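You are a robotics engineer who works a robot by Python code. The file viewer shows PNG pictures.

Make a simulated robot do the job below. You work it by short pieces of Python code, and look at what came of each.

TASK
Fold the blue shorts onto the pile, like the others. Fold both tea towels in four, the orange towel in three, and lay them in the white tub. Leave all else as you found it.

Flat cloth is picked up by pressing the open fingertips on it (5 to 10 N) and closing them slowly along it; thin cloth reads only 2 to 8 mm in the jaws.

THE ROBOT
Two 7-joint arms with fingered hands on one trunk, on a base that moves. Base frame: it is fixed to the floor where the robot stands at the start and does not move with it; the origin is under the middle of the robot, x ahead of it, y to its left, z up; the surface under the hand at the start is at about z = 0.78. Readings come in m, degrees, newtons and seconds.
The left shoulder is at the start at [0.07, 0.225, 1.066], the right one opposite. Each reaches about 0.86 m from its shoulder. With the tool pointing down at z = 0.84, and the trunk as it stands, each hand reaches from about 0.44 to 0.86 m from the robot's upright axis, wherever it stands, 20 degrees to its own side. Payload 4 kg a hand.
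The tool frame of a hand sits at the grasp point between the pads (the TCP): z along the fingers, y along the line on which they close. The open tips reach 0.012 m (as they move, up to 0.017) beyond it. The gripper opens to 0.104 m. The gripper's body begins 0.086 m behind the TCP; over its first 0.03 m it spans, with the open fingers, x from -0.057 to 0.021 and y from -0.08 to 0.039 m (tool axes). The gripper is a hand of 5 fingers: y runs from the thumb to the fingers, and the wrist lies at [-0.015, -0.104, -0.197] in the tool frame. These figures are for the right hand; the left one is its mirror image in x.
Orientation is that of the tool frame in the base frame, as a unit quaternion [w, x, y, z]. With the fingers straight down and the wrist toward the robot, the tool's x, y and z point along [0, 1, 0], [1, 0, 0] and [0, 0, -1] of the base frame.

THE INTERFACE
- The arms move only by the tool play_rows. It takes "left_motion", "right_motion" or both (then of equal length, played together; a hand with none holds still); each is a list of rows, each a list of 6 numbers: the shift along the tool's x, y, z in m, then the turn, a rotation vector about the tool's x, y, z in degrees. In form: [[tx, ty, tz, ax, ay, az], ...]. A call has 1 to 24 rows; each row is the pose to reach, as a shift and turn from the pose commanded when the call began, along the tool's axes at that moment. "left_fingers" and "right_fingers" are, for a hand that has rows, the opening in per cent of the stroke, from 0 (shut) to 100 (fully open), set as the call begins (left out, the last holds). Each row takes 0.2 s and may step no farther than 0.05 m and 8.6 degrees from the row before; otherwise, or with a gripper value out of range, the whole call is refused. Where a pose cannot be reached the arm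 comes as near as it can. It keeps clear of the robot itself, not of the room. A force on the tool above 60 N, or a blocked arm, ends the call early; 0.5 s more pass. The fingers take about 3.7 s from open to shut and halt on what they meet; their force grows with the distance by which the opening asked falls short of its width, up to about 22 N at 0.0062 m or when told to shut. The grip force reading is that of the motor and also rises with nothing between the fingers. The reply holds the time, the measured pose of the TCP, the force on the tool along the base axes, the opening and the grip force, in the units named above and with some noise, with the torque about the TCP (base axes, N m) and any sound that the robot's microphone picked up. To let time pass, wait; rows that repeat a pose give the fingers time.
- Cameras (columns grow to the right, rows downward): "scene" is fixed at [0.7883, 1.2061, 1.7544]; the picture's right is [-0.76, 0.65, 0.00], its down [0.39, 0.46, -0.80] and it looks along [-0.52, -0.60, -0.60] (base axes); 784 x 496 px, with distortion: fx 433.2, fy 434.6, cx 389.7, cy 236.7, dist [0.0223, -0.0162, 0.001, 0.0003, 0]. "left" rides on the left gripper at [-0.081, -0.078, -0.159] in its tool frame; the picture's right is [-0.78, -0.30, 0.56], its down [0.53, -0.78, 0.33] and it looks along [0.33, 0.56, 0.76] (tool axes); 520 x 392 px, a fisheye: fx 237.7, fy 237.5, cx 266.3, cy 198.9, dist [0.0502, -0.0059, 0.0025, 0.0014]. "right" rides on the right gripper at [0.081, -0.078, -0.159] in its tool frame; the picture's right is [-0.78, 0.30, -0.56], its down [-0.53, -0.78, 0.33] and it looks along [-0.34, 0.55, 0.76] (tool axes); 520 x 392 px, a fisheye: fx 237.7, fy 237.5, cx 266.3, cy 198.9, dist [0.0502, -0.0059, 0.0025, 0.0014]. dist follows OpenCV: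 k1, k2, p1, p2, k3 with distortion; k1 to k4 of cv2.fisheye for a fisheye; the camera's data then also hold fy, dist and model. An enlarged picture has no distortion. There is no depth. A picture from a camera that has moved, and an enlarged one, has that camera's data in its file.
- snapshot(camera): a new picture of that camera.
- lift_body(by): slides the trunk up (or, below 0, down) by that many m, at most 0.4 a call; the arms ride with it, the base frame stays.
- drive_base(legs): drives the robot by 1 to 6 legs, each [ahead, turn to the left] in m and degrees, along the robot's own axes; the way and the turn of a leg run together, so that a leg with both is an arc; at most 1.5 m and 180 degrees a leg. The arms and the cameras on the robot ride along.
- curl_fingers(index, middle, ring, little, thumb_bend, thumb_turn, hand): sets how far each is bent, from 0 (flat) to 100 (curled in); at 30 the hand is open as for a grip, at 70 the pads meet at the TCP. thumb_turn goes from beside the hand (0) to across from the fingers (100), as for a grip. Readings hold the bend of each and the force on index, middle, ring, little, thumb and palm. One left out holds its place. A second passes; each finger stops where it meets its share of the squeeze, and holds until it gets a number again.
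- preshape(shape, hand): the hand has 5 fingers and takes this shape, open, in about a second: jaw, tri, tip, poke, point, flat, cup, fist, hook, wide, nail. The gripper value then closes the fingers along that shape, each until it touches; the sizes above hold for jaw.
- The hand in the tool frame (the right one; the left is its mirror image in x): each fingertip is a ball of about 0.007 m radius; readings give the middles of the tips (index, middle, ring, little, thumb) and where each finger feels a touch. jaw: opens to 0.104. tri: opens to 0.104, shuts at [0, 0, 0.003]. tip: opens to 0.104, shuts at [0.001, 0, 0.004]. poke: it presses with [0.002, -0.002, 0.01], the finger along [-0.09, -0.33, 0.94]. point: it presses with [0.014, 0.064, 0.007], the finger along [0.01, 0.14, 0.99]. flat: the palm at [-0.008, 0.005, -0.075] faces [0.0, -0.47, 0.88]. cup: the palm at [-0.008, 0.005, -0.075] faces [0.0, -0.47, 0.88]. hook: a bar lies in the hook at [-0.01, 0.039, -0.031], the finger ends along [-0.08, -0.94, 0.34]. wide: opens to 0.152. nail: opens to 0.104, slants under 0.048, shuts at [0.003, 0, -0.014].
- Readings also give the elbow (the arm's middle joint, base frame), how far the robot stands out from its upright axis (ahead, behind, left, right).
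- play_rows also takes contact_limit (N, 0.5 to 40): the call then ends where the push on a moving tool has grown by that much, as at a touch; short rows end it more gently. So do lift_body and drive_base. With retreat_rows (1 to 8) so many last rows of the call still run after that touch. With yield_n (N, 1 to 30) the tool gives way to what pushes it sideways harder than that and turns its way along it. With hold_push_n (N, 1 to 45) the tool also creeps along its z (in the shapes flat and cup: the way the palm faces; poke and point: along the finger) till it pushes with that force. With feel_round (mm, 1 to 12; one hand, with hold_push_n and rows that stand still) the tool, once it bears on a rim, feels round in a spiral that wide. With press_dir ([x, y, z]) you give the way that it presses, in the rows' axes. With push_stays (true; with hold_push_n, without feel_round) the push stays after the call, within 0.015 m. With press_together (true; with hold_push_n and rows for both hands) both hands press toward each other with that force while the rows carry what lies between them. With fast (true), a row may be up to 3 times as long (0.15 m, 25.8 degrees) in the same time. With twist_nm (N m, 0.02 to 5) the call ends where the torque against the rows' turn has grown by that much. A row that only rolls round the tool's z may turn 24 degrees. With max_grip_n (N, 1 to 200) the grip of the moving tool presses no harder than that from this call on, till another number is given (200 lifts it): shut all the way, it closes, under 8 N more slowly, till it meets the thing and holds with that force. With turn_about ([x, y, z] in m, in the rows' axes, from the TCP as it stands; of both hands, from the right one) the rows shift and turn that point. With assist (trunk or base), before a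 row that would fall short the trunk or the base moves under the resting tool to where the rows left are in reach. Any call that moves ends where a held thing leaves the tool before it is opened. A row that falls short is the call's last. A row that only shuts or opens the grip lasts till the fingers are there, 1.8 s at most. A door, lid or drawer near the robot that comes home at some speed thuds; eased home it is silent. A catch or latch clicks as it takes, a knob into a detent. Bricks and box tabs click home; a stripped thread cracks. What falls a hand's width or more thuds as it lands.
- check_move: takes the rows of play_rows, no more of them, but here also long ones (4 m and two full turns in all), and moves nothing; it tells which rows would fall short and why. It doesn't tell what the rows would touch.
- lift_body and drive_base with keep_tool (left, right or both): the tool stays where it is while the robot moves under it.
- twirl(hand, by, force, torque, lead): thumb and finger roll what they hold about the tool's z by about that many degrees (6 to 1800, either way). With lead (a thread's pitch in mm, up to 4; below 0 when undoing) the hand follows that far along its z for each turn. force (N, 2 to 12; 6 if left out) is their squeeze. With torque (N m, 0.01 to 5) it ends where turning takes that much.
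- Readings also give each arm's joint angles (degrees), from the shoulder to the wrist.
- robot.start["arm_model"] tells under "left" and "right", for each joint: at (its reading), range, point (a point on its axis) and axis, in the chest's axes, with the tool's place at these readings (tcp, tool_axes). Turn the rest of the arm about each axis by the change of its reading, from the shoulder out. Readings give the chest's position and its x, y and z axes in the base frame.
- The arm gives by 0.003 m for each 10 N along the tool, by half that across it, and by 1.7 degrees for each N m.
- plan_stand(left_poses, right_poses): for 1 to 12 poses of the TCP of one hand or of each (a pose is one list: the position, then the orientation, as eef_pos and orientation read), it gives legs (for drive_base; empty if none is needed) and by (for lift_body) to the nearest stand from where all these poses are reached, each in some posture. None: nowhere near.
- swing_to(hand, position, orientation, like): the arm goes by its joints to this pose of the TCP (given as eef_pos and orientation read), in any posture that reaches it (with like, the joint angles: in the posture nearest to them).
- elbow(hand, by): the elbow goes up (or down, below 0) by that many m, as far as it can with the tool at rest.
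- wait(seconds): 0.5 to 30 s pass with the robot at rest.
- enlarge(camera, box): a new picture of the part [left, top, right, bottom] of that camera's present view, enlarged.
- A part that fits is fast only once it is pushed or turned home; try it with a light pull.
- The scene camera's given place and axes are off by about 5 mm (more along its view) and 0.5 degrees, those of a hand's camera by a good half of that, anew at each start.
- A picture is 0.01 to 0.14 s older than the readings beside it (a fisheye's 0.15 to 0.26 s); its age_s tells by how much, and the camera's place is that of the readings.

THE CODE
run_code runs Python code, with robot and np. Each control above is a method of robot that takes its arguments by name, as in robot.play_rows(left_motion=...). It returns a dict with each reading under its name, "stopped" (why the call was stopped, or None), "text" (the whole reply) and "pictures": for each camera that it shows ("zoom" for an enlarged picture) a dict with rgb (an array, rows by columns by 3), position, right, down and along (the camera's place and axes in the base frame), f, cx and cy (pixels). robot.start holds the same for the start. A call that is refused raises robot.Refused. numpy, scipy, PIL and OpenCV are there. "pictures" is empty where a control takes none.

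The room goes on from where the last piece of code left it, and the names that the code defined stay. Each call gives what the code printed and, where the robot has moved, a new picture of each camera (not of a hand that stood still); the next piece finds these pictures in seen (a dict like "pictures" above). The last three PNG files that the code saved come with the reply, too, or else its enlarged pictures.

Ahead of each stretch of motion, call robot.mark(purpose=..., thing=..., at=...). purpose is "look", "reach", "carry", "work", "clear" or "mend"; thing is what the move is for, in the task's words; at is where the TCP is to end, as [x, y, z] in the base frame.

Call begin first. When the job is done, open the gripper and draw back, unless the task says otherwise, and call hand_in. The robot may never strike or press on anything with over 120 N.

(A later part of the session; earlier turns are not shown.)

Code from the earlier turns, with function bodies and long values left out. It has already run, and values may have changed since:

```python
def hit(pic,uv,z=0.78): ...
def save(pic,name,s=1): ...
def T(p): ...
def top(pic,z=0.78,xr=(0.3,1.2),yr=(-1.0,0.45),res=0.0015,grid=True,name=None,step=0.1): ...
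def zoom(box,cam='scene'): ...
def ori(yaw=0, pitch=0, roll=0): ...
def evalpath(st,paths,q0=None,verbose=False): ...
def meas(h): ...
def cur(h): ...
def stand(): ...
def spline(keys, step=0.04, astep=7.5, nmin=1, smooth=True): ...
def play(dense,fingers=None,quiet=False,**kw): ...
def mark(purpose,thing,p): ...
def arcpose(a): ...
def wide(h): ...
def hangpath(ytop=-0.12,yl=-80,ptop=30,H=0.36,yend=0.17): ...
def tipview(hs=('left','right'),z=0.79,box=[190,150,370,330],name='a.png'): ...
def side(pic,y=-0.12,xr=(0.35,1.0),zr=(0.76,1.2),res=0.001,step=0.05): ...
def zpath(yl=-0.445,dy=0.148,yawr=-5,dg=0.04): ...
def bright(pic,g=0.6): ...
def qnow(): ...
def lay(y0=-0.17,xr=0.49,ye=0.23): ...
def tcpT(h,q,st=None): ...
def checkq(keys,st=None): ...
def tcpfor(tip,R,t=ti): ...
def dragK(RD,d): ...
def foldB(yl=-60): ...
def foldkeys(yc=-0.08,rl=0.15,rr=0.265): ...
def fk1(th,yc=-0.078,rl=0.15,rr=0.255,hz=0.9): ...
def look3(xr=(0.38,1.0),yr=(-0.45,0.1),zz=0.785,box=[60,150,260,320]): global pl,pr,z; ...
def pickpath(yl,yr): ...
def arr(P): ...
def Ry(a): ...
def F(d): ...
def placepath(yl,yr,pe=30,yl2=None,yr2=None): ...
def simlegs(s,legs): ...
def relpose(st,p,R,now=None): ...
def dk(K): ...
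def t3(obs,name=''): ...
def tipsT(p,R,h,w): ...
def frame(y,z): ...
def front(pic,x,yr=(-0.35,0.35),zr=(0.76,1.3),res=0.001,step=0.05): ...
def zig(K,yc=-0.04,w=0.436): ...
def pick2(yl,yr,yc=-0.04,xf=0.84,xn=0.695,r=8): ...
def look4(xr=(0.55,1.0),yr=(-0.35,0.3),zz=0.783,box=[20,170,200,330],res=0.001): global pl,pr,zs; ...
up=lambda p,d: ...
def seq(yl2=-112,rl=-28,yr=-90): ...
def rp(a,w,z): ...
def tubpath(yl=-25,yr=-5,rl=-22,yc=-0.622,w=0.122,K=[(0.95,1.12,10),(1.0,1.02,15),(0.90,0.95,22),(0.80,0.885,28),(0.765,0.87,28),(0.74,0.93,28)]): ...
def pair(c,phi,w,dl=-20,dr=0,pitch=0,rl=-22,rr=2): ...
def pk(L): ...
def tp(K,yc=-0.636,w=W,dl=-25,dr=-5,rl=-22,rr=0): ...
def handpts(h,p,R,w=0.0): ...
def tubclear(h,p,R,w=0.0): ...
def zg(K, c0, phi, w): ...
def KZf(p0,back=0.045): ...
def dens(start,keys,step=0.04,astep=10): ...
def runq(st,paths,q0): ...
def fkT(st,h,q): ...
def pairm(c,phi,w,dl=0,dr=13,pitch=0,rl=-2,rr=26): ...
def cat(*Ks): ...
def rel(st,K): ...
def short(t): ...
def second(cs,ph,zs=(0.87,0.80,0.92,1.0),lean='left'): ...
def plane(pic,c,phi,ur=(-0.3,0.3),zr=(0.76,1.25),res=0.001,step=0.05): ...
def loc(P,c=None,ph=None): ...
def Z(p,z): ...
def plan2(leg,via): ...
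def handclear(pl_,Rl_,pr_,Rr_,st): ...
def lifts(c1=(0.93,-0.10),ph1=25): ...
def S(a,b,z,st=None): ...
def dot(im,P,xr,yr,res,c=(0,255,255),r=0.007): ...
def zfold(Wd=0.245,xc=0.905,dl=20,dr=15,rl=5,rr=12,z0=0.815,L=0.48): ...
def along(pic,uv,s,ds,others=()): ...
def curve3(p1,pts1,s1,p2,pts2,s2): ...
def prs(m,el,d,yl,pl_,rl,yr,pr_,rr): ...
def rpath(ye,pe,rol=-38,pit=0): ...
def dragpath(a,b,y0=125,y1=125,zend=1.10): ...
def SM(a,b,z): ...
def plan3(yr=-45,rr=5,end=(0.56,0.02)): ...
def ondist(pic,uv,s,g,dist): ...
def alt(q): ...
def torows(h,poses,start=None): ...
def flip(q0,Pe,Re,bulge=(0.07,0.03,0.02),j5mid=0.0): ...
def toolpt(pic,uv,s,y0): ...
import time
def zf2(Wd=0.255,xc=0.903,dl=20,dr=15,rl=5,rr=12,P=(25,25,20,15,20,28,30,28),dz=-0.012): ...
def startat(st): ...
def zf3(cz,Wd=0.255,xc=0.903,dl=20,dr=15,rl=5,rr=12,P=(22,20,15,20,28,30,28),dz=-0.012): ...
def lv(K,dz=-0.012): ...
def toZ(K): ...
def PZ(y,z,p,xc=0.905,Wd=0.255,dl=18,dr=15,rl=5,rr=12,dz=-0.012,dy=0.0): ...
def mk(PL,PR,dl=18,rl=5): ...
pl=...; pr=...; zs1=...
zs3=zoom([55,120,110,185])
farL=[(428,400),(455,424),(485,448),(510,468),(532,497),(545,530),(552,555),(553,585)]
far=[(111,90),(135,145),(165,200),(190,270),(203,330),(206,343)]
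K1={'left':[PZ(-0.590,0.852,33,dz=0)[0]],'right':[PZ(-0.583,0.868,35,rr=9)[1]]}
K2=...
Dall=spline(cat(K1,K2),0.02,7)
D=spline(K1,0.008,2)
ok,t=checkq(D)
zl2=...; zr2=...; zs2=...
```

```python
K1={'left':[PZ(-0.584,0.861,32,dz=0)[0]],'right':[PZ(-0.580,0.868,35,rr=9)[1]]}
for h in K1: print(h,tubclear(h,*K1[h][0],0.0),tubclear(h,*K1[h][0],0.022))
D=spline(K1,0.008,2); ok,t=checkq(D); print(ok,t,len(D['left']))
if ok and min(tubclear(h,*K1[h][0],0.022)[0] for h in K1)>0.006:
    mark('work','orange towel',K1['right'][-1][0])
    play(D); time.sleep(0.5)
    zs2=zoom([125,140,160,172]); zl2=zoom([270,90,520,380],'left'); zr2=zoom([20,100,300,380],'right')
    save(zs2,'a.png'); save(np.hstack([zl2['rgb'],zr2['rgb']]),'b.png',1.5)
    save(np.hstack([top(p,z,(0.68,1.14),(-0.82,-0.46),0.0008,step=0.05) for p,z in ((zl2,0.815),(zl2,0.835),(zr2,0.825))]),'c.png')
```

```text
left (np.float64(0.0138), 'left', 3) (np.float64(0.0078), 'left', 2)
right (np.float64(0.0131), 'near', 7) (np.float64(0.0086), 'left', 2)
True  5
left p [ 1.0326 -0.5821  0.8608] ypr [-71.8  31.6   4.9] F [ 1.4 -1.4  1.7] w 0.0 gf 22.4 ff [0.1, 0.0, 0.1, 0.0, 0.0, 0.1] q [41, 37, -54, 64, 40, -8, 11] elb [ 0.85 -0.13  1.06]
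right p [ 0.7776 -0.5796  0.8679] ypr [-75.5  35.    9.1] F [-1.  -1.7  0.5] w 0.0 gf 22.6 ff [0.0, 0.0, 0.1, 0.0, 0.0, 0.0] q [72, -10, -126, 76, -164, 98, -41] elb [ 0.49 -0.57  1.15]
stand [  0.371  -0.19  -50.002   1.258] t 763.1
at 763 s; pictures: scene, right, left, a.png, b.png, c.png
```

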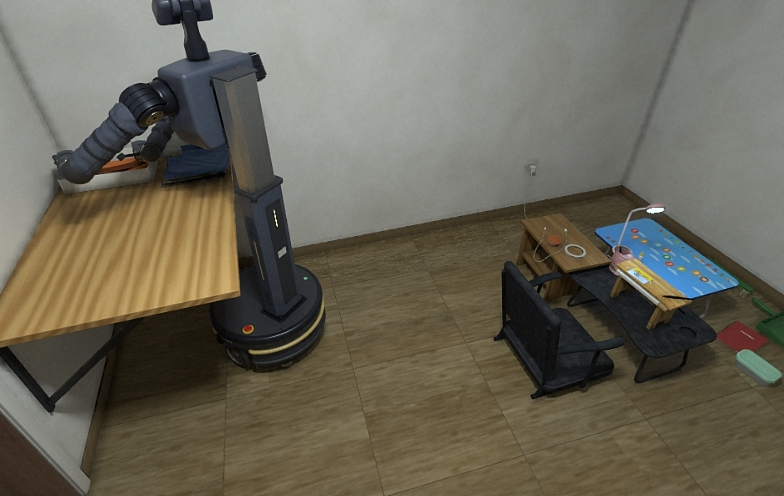

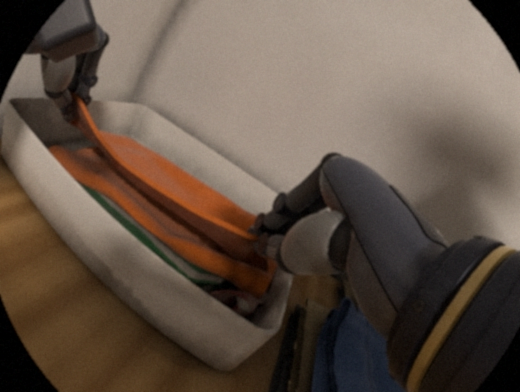

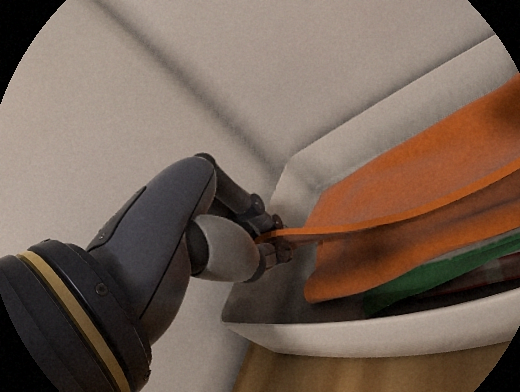

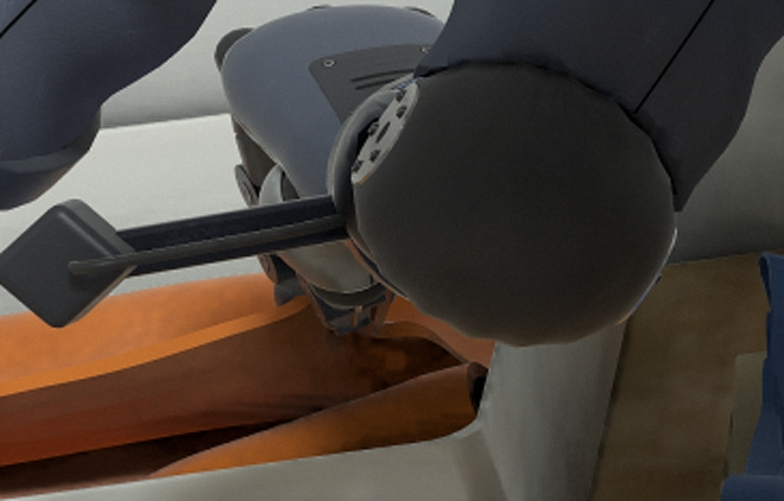

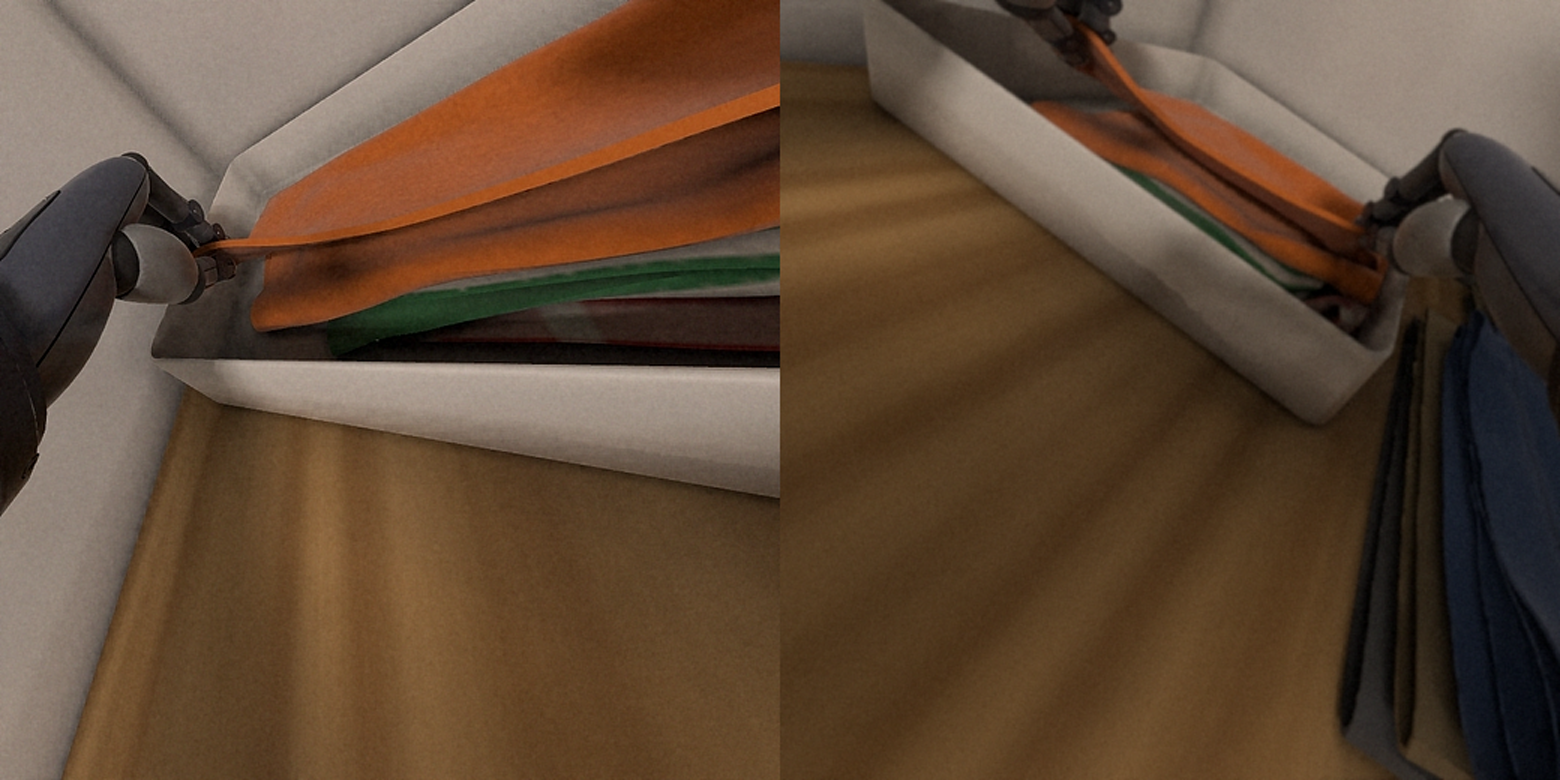

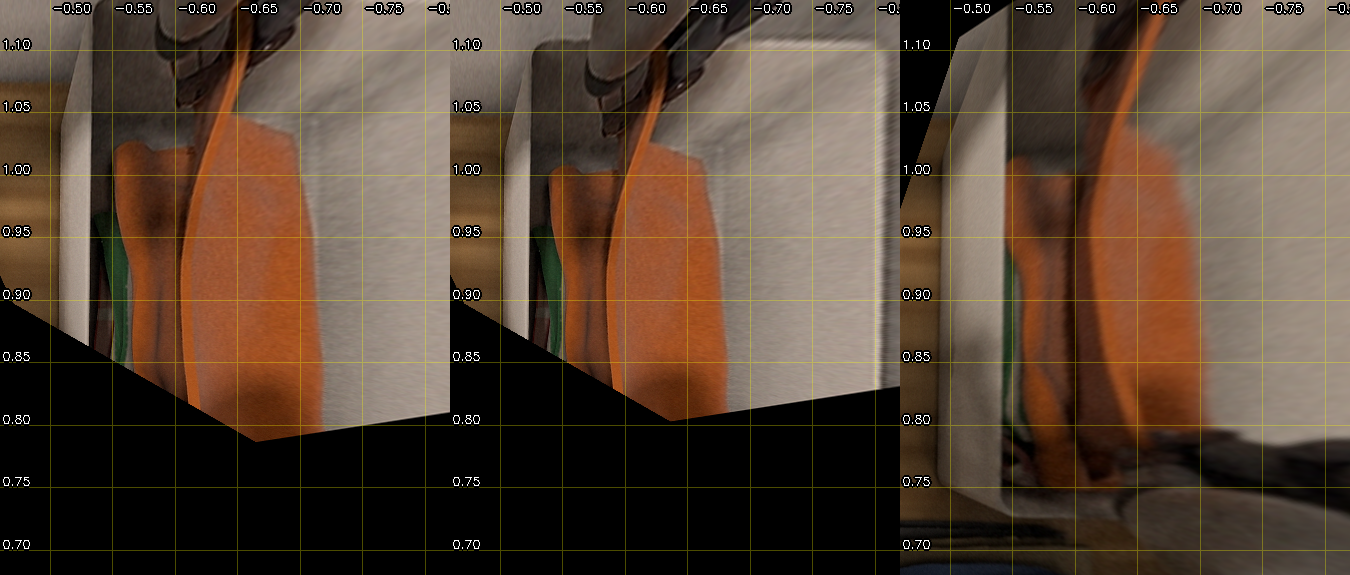

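```python
mark('clear','orange towel',meas('right')[0])
D={h:[(cur(h)[0]+np.array([0,0,0.004])*(i+1)/4,cur(h)[1]) for i in range(4)] for h in ('left','right')}
play(D,fingers={'left':22,'right':22}); time.sleep(0.5)
zs2=zoom([125,140,160,172]); zl2=zoom([220,170,380,340],'left'); zr2=zoom([170,170,330,340],'right'); zr3=zoom([30,60,150,200],'right')
save(np.hstack([zl2['rgb'],zr2['rgb'],zr3['rgb']]),'b.png',1.0); save(zs2,'a.png')
```

```text
left p [ 1.0328 -0.5823  0.8643] ypr [-71.6  31.6   4.8] F [ 1.2 -1.7  0.5] w 0.0235 gf 0.1 ff [0.1, 0.1, 0.0, 0.0, 0.0, 0.0] q [41, 37, -54, 65, 40, -8, 11] elb [ 0.85 -0.12  1.06]
right p [ 0.7775 -0.5798  0.8716] ypr [-75.5  35.    9.1] F [-1.5 -0.9  0.1] w 0.0272 gf 0.1 ff [0.1, 0.0, 0.1, 0.0, 0.1, 0.0] q [72, -10, -126, 77, -164, 99, -42] elb [ 0.5  -0.57  1.15]
stand [  0.371  -0.19  -50.002   1.258] t 764.5
at 765 s; pictures: scene, right, left, b.png, a.png
```

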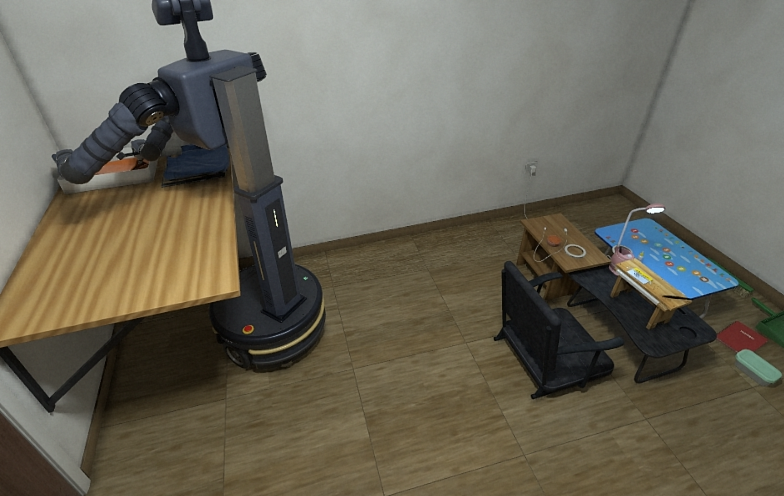

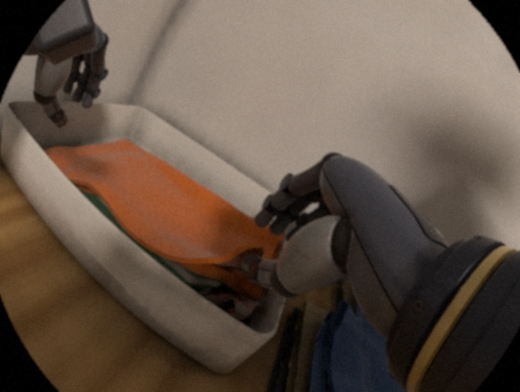

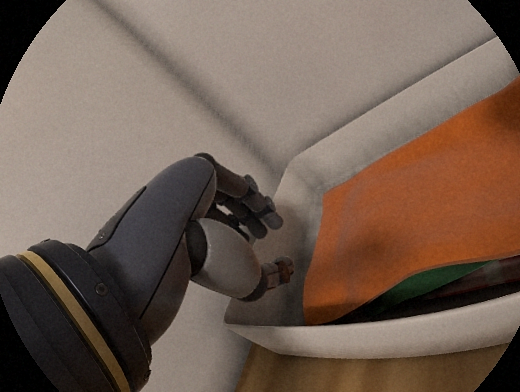

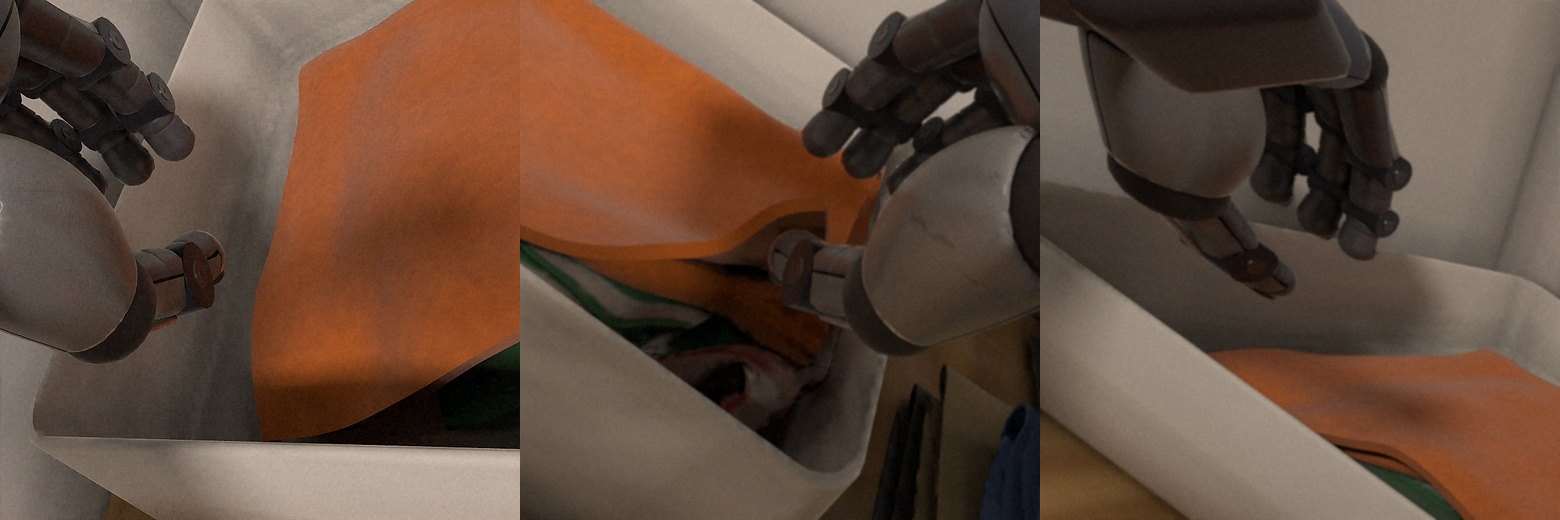

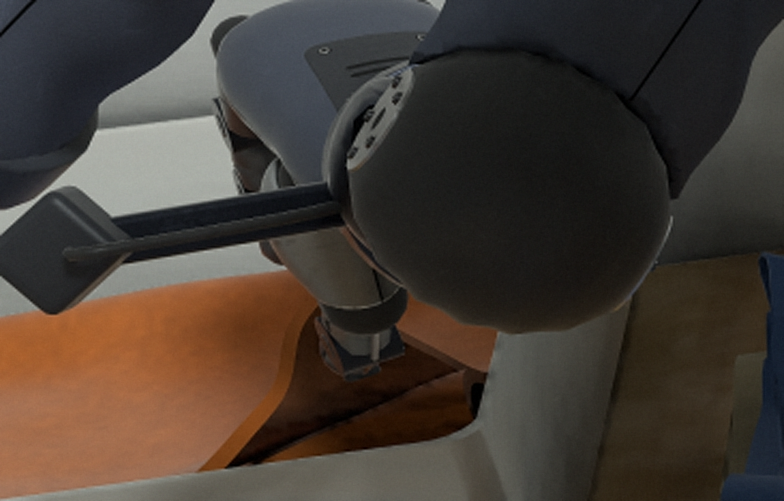

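```python
K={'left':[PZ(-0.566,0.885,32,dz=0)[0],PZ(-0.54,0.93,28,dz=0)[0],PZ(-0.52,1.04,18,dz=0,xc=0.89)[0]],
   'right':[PZ(-0.555,0.89,35,rr=9)[1],PZ(-0.535,0.93,30)[1],PZ(-0.53,1.04,18)[1]]}
D=spline(K,0.018,5); ok,t=checkq(D); print(ok,t,len(D['left']))
print([min([tubclear(h,p,R,0.027) for p,R in D[h]],key=lambda a:a[0]) for h in D])
if ok:
    mark('clear','orange towel',K['right'][-1][0])
    play(D); time.sleep(1.0)
    zs2=zoom([50,135,170,200]); zl2=zoom([290,130,520,380],'left'); zr2=zoom([20,130,280,380],'right')
    save(zs2,'a.png'); save(np.hstack([zl2['rgb'],zr2['rgb']]),'b.png',1.5)
    save(np.hstack([top(p,z,(0.68,1.14),(-0.82,-0.46),0.0008,step=0.05) for p,z in ((zl2,0.825),(zr2,0.825))]),'c.png',1.3)
```

```text
True  11
[(np.float64(0.0137), 'left', 1), (np.float64(0.0093), 'left', 1)]
left p [ 1.0171 -0.518   1.0395] ypr [-71.7  17.8   5. ] F [ 2.2 -3.2 -0.1] w 0.0235 gf 0.0 ff [0.1, 0.1, 0.0, 0.0, 0.1, 0.1] q [56, 55, -52, 94, 55, -46, 14] elb [ 0.9  -0.07  1.15]
right p [ 0.778  -0.5298  1.0402] ypr [-75.   17.7  11.9] F [-1.3 -1.  -0.3] w 0.0228 gf 0.1 ff [0.0, 0.1, 0.0, 0.0, 0.1, 0.0] q [85, -2, -97, 99, -148, 107, -57] elb [ 0.48 -0.62  1.22]
stand [  0.37   -0.19  -50.002   1.258] t 767.6
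at 768 s; pictures: scene, right, left, a.png, b.png, c.png
```

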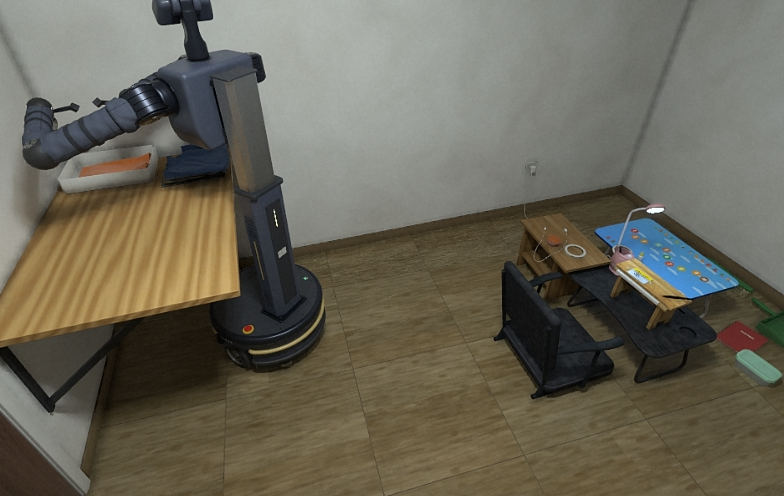

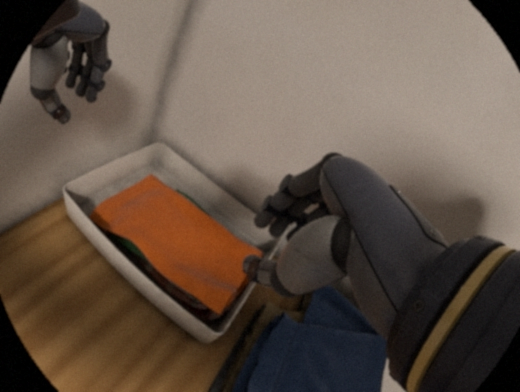

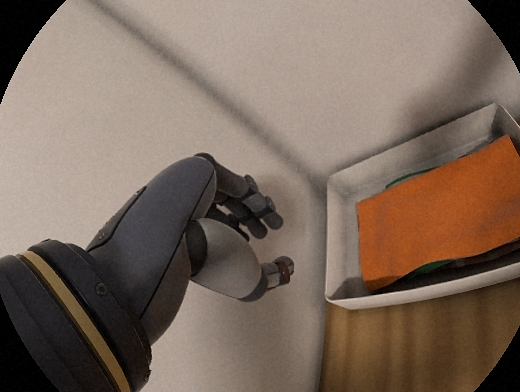

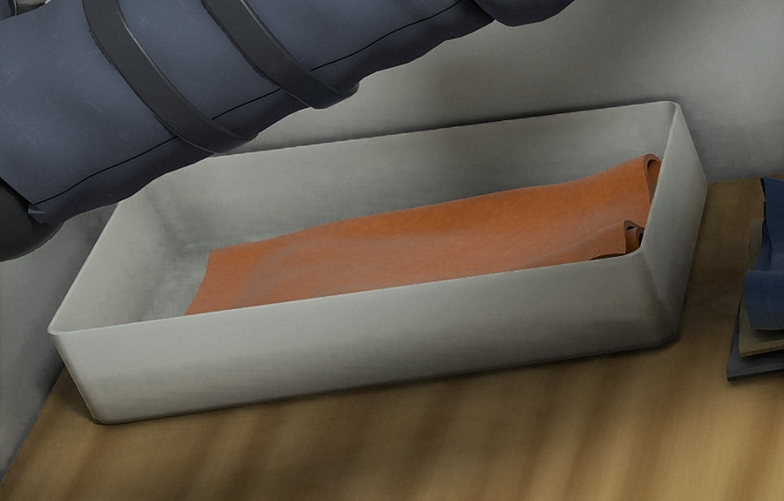

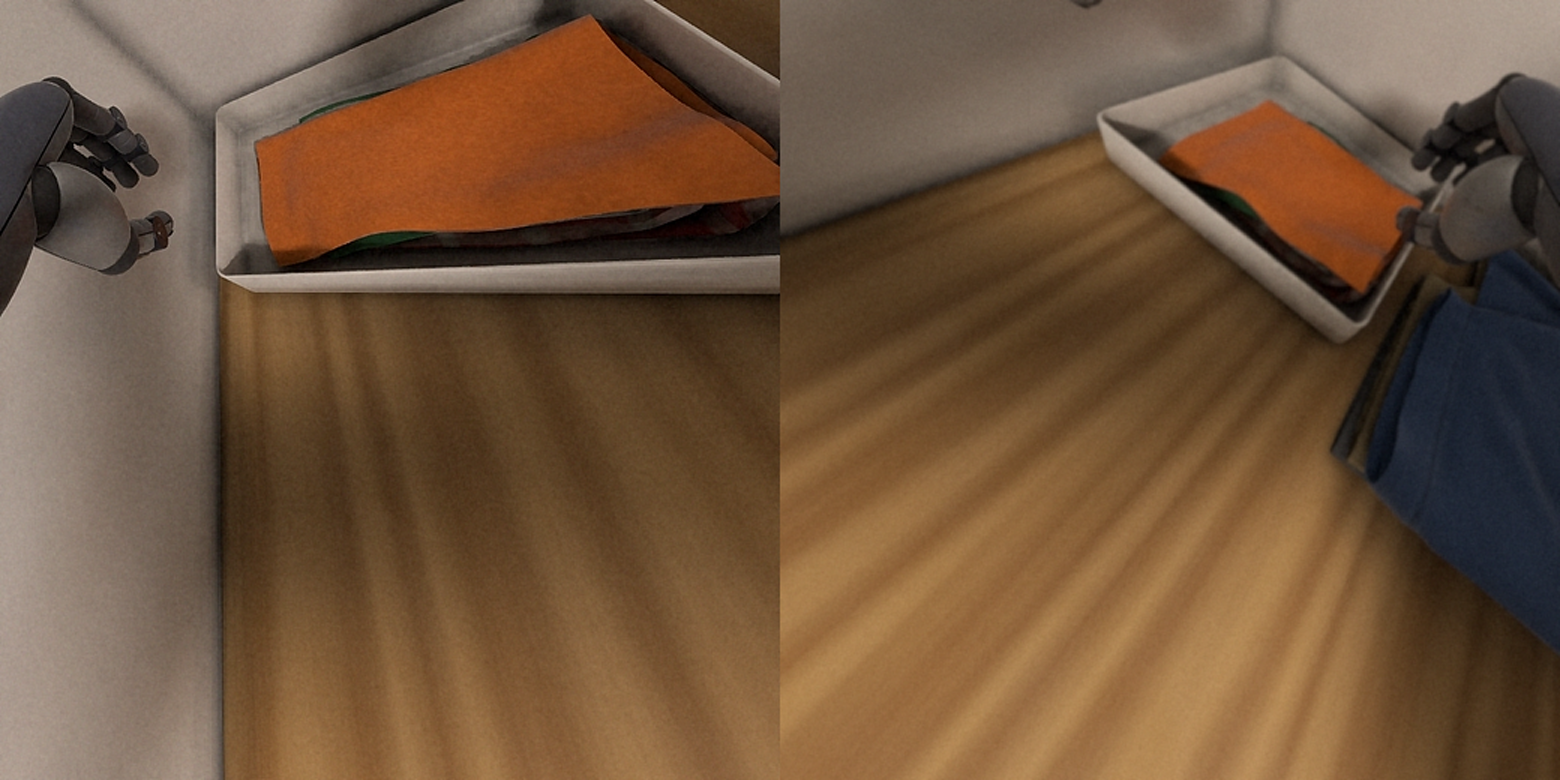

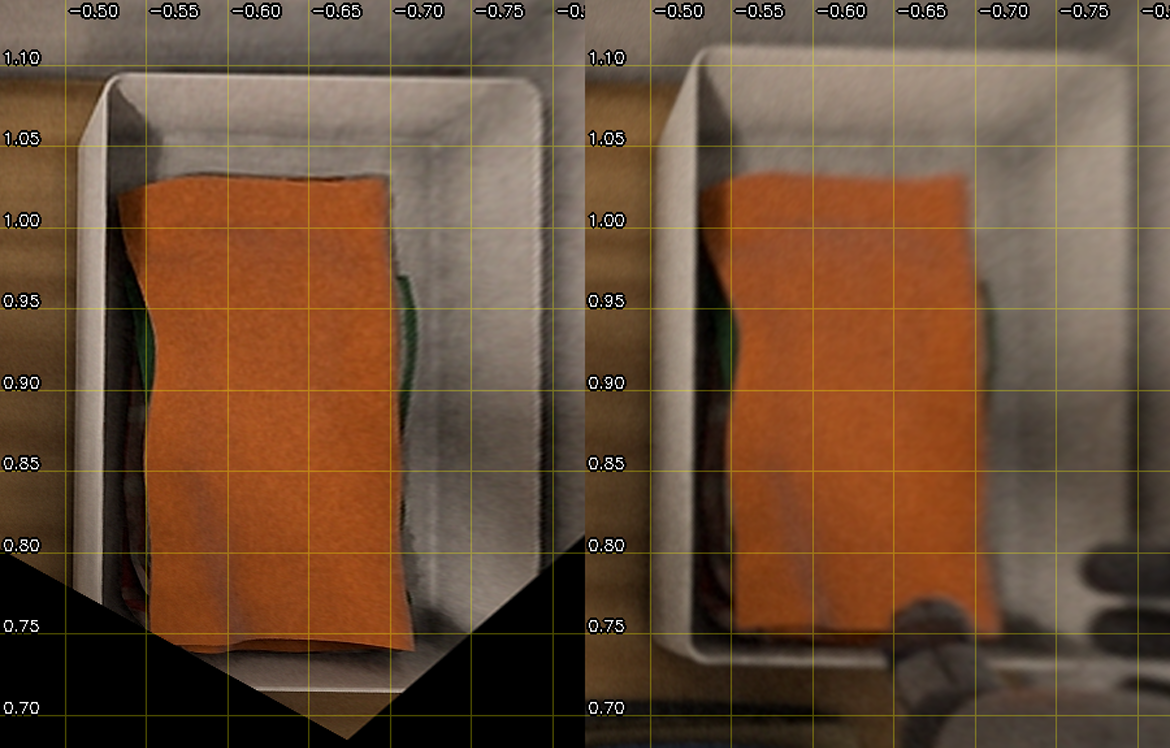

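```python
zp=zoom([150,130,240,195]); zr2=zoom([180,230,420,392],'right')
save(zp,'a.png'); save(zr2,'b.png',1.4)
save(top(zr2,0.83,(0.36,0.8),(-0.82,-0.38),0.0007,step=0.05),'c.png')
s0=robot.start['pictures']['scene']
print(s0['rgb'].shape)
```

```text
(496, 784, 3)
at 768 s; pictures: a.png, b.png, c.png
```

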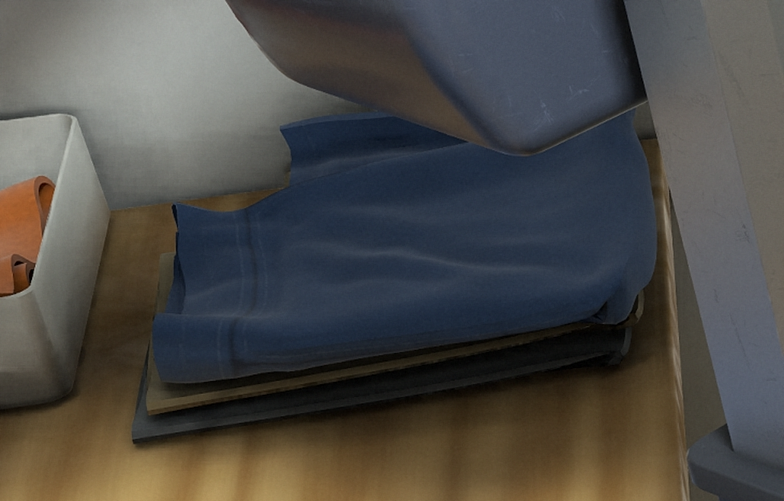

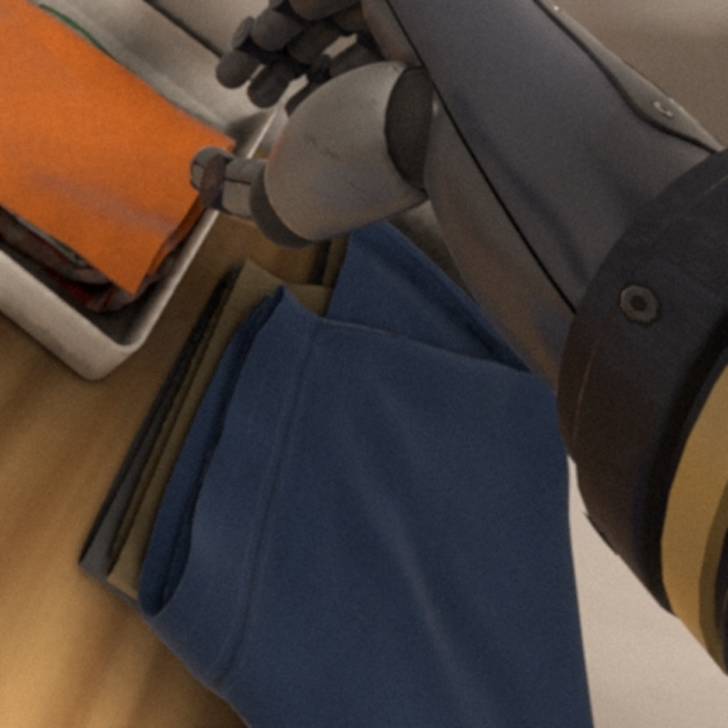

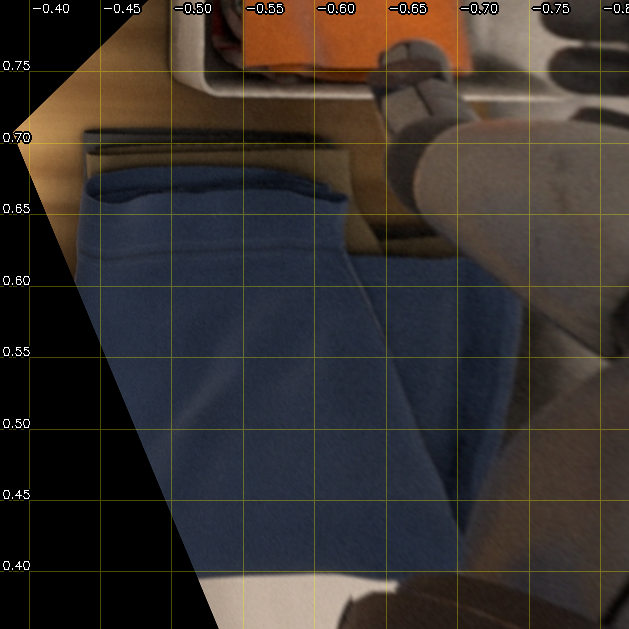

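```python
K={'left':[((0.94,-0.41,1.13),ori(-62,20,0))],'right':[((0.745,-0.50,1.13),ori(-68,20,10))]}
D=spline(K,0.02,4); ok,t=checkq(D); QN=qnow(); print(ok,t,len(D['left']),F(evalpath(stand(),D,QN)))
if ok:
    mark('clear','orange towel',K['right'][-1][0])
    play(D,fingers={'left':100,'right':100}); robot.wait(seconds=2)
    sc=robot.snapshot(camera='scene')['pictures']['scene']
    save(np.vstack([robot.start['pictures']['scene']['rgb'],sc['rgb']]),'a.png',1.3)
    zs2=zoom([45,120,245,215]); save(zs2,'b.png',1.4)
    pr=robot.snapshot(camera='right')['pictures']['right']; pl=robot.snapshot(camera='left')['pictures']['left']
    save(np.hstack([pl['rgb'],pr['rgb']]),'c.png',1.5)
```

```text
True  9 {'err': 0.0002, 'arms': 0.013, 'chest': 0.026, 'margin': 16.0, 'elb_y': -0.6, 'elb_z': 1.16}
left p [ 0.9391 -0.4093  1.1294] ypr [-62.1  19.6   0.1] F [ 1.9 -2.9  0.2] w 0.0942 gf 0.1 ff [0.1, 0.0, 0.0, 0.0, 0.0, 0.0] q [52, 77, -44, 126, 55, -55, 41] elb [0.88 0.05 1.22]
right p [ 0.7464 -0.4998  1.1298] ypr [-68.   19.9  10.1] F [-0.3 -1.2  0.4] w 0.1037 gf 0.1 ff [0.0, 0.0, 0.1, 0.0, 0.0, 0.0] q [106, -1, -100, 111, -129, 104, -51] elb [ 0.47 -0.61  1.35]
stand [  0.371  -0.19  -50.002   1.26 ] t 770.0
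at 774 s; pictures: scene, right, left, a.png, b.png, c.png
```

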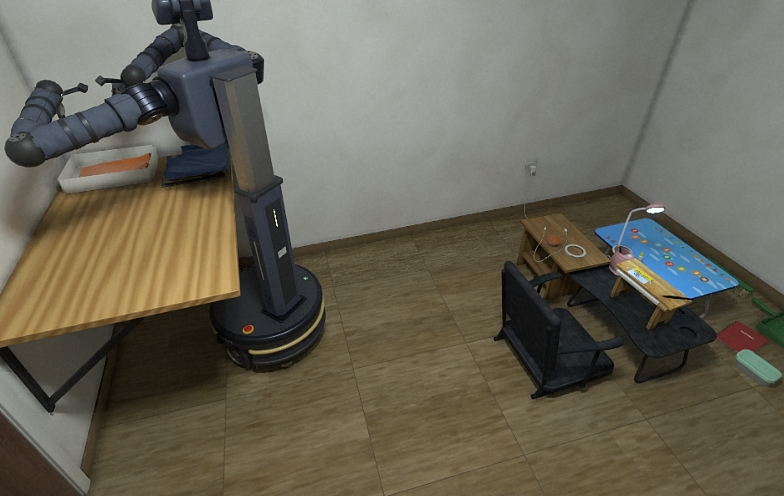

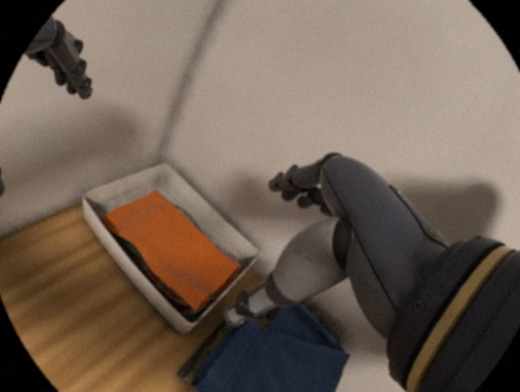

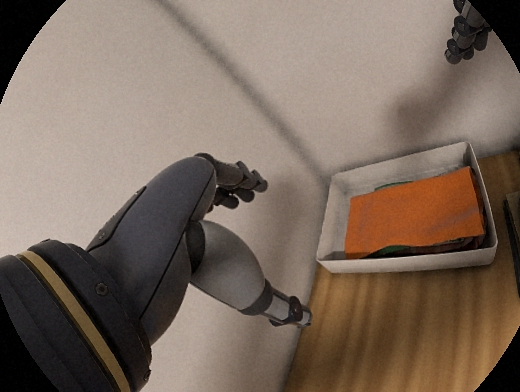

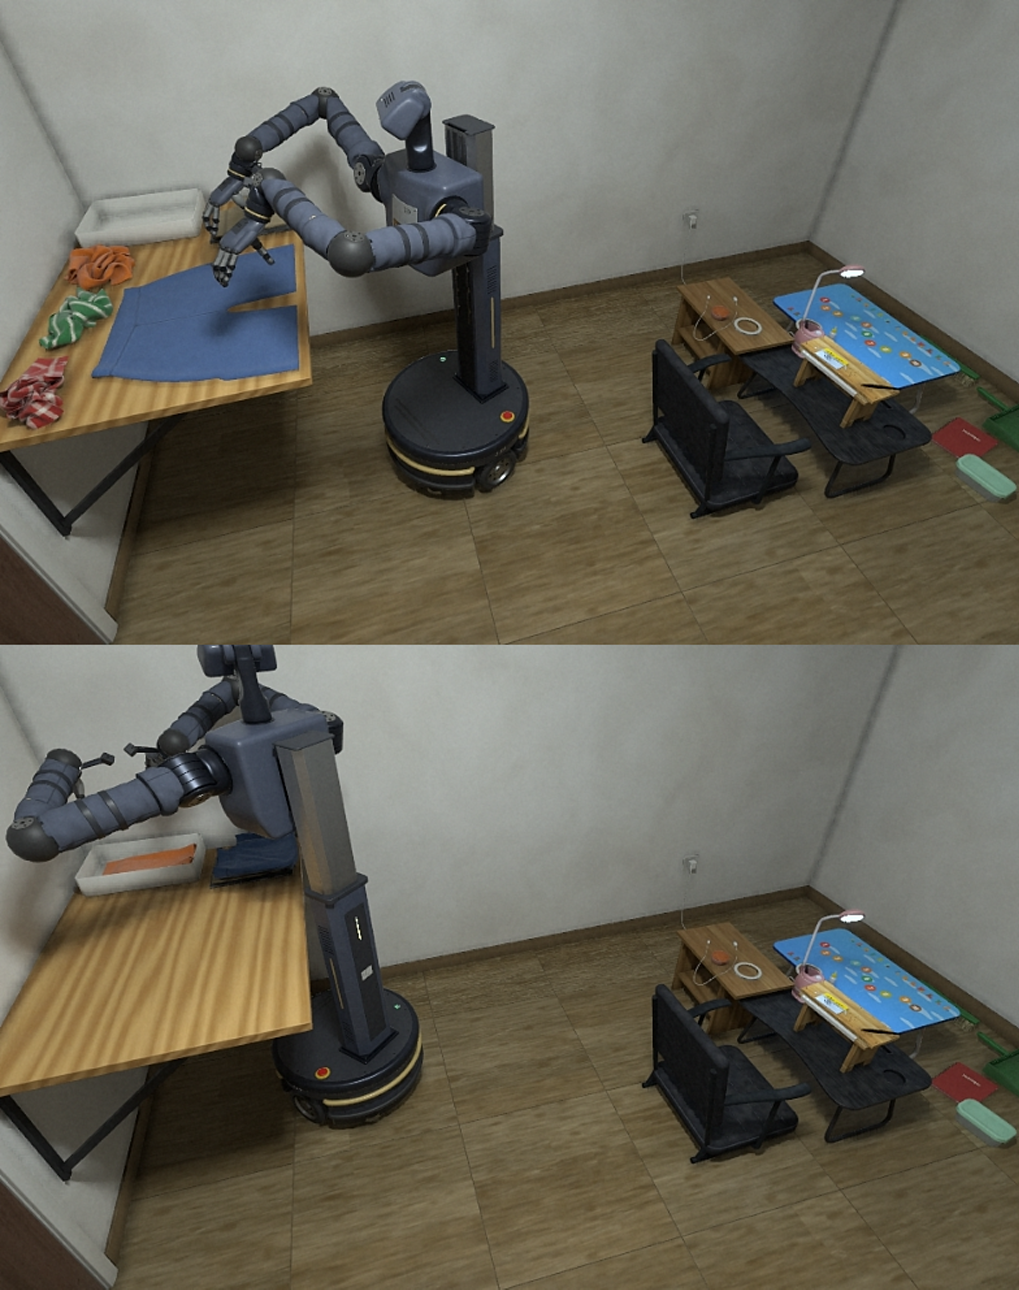

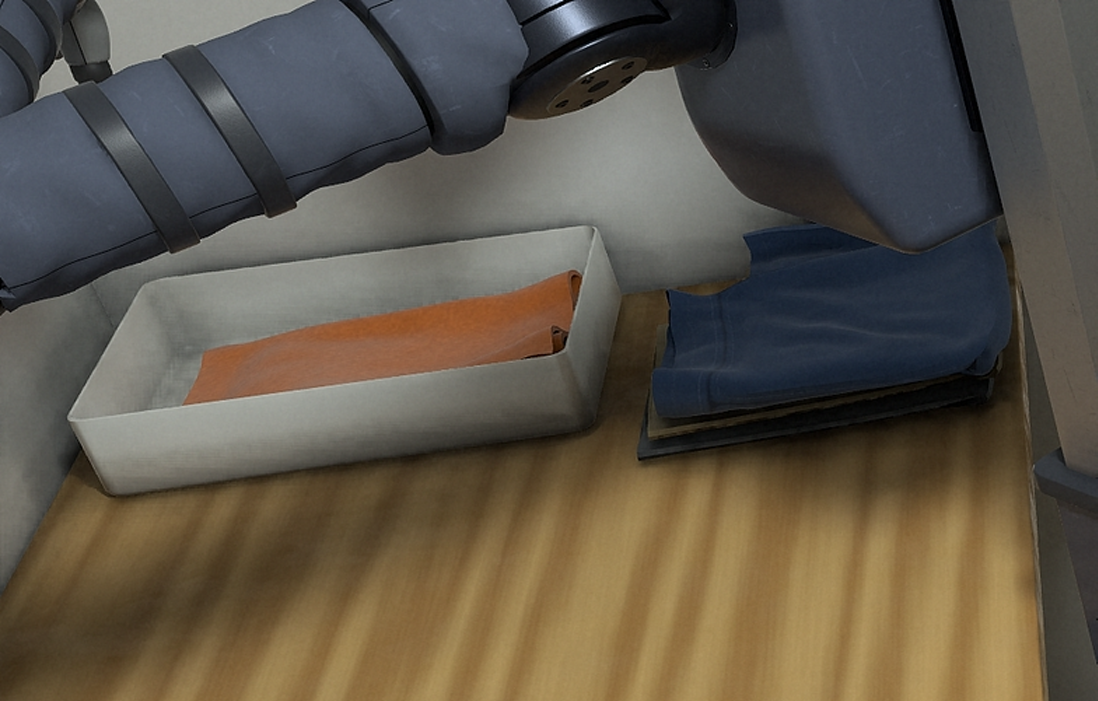

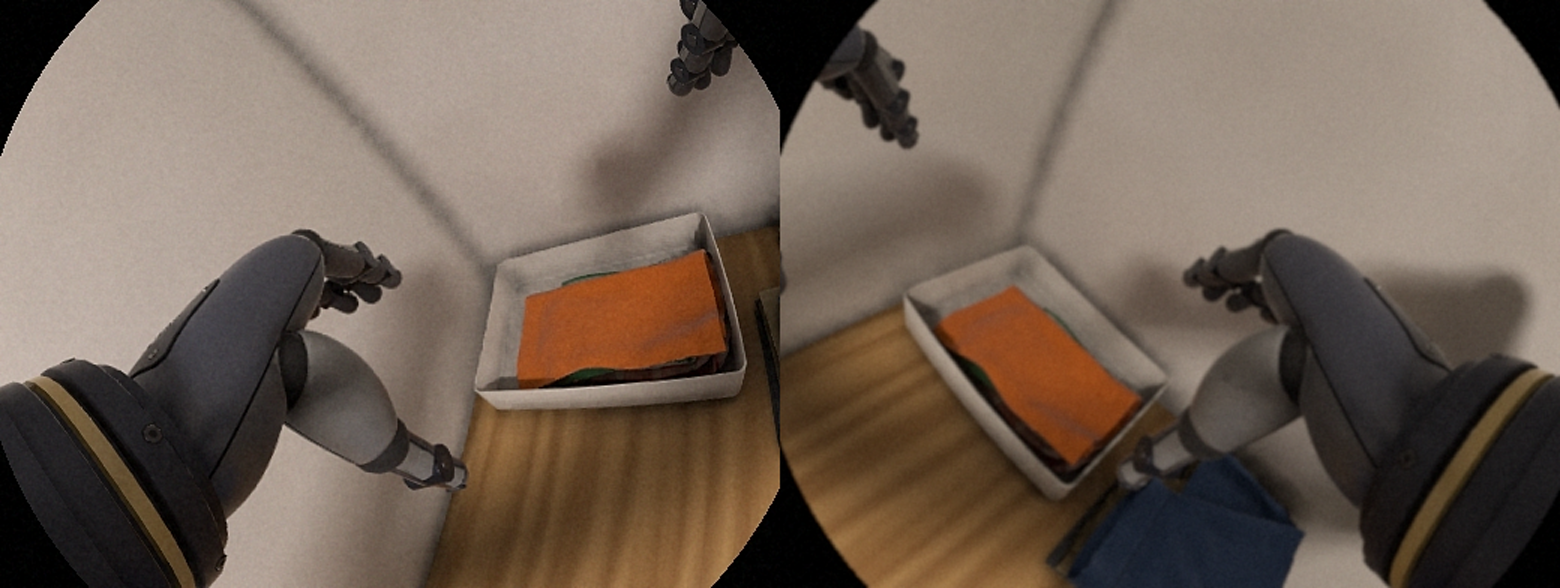

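Request:
hand_in()

```text
Handed in.
```

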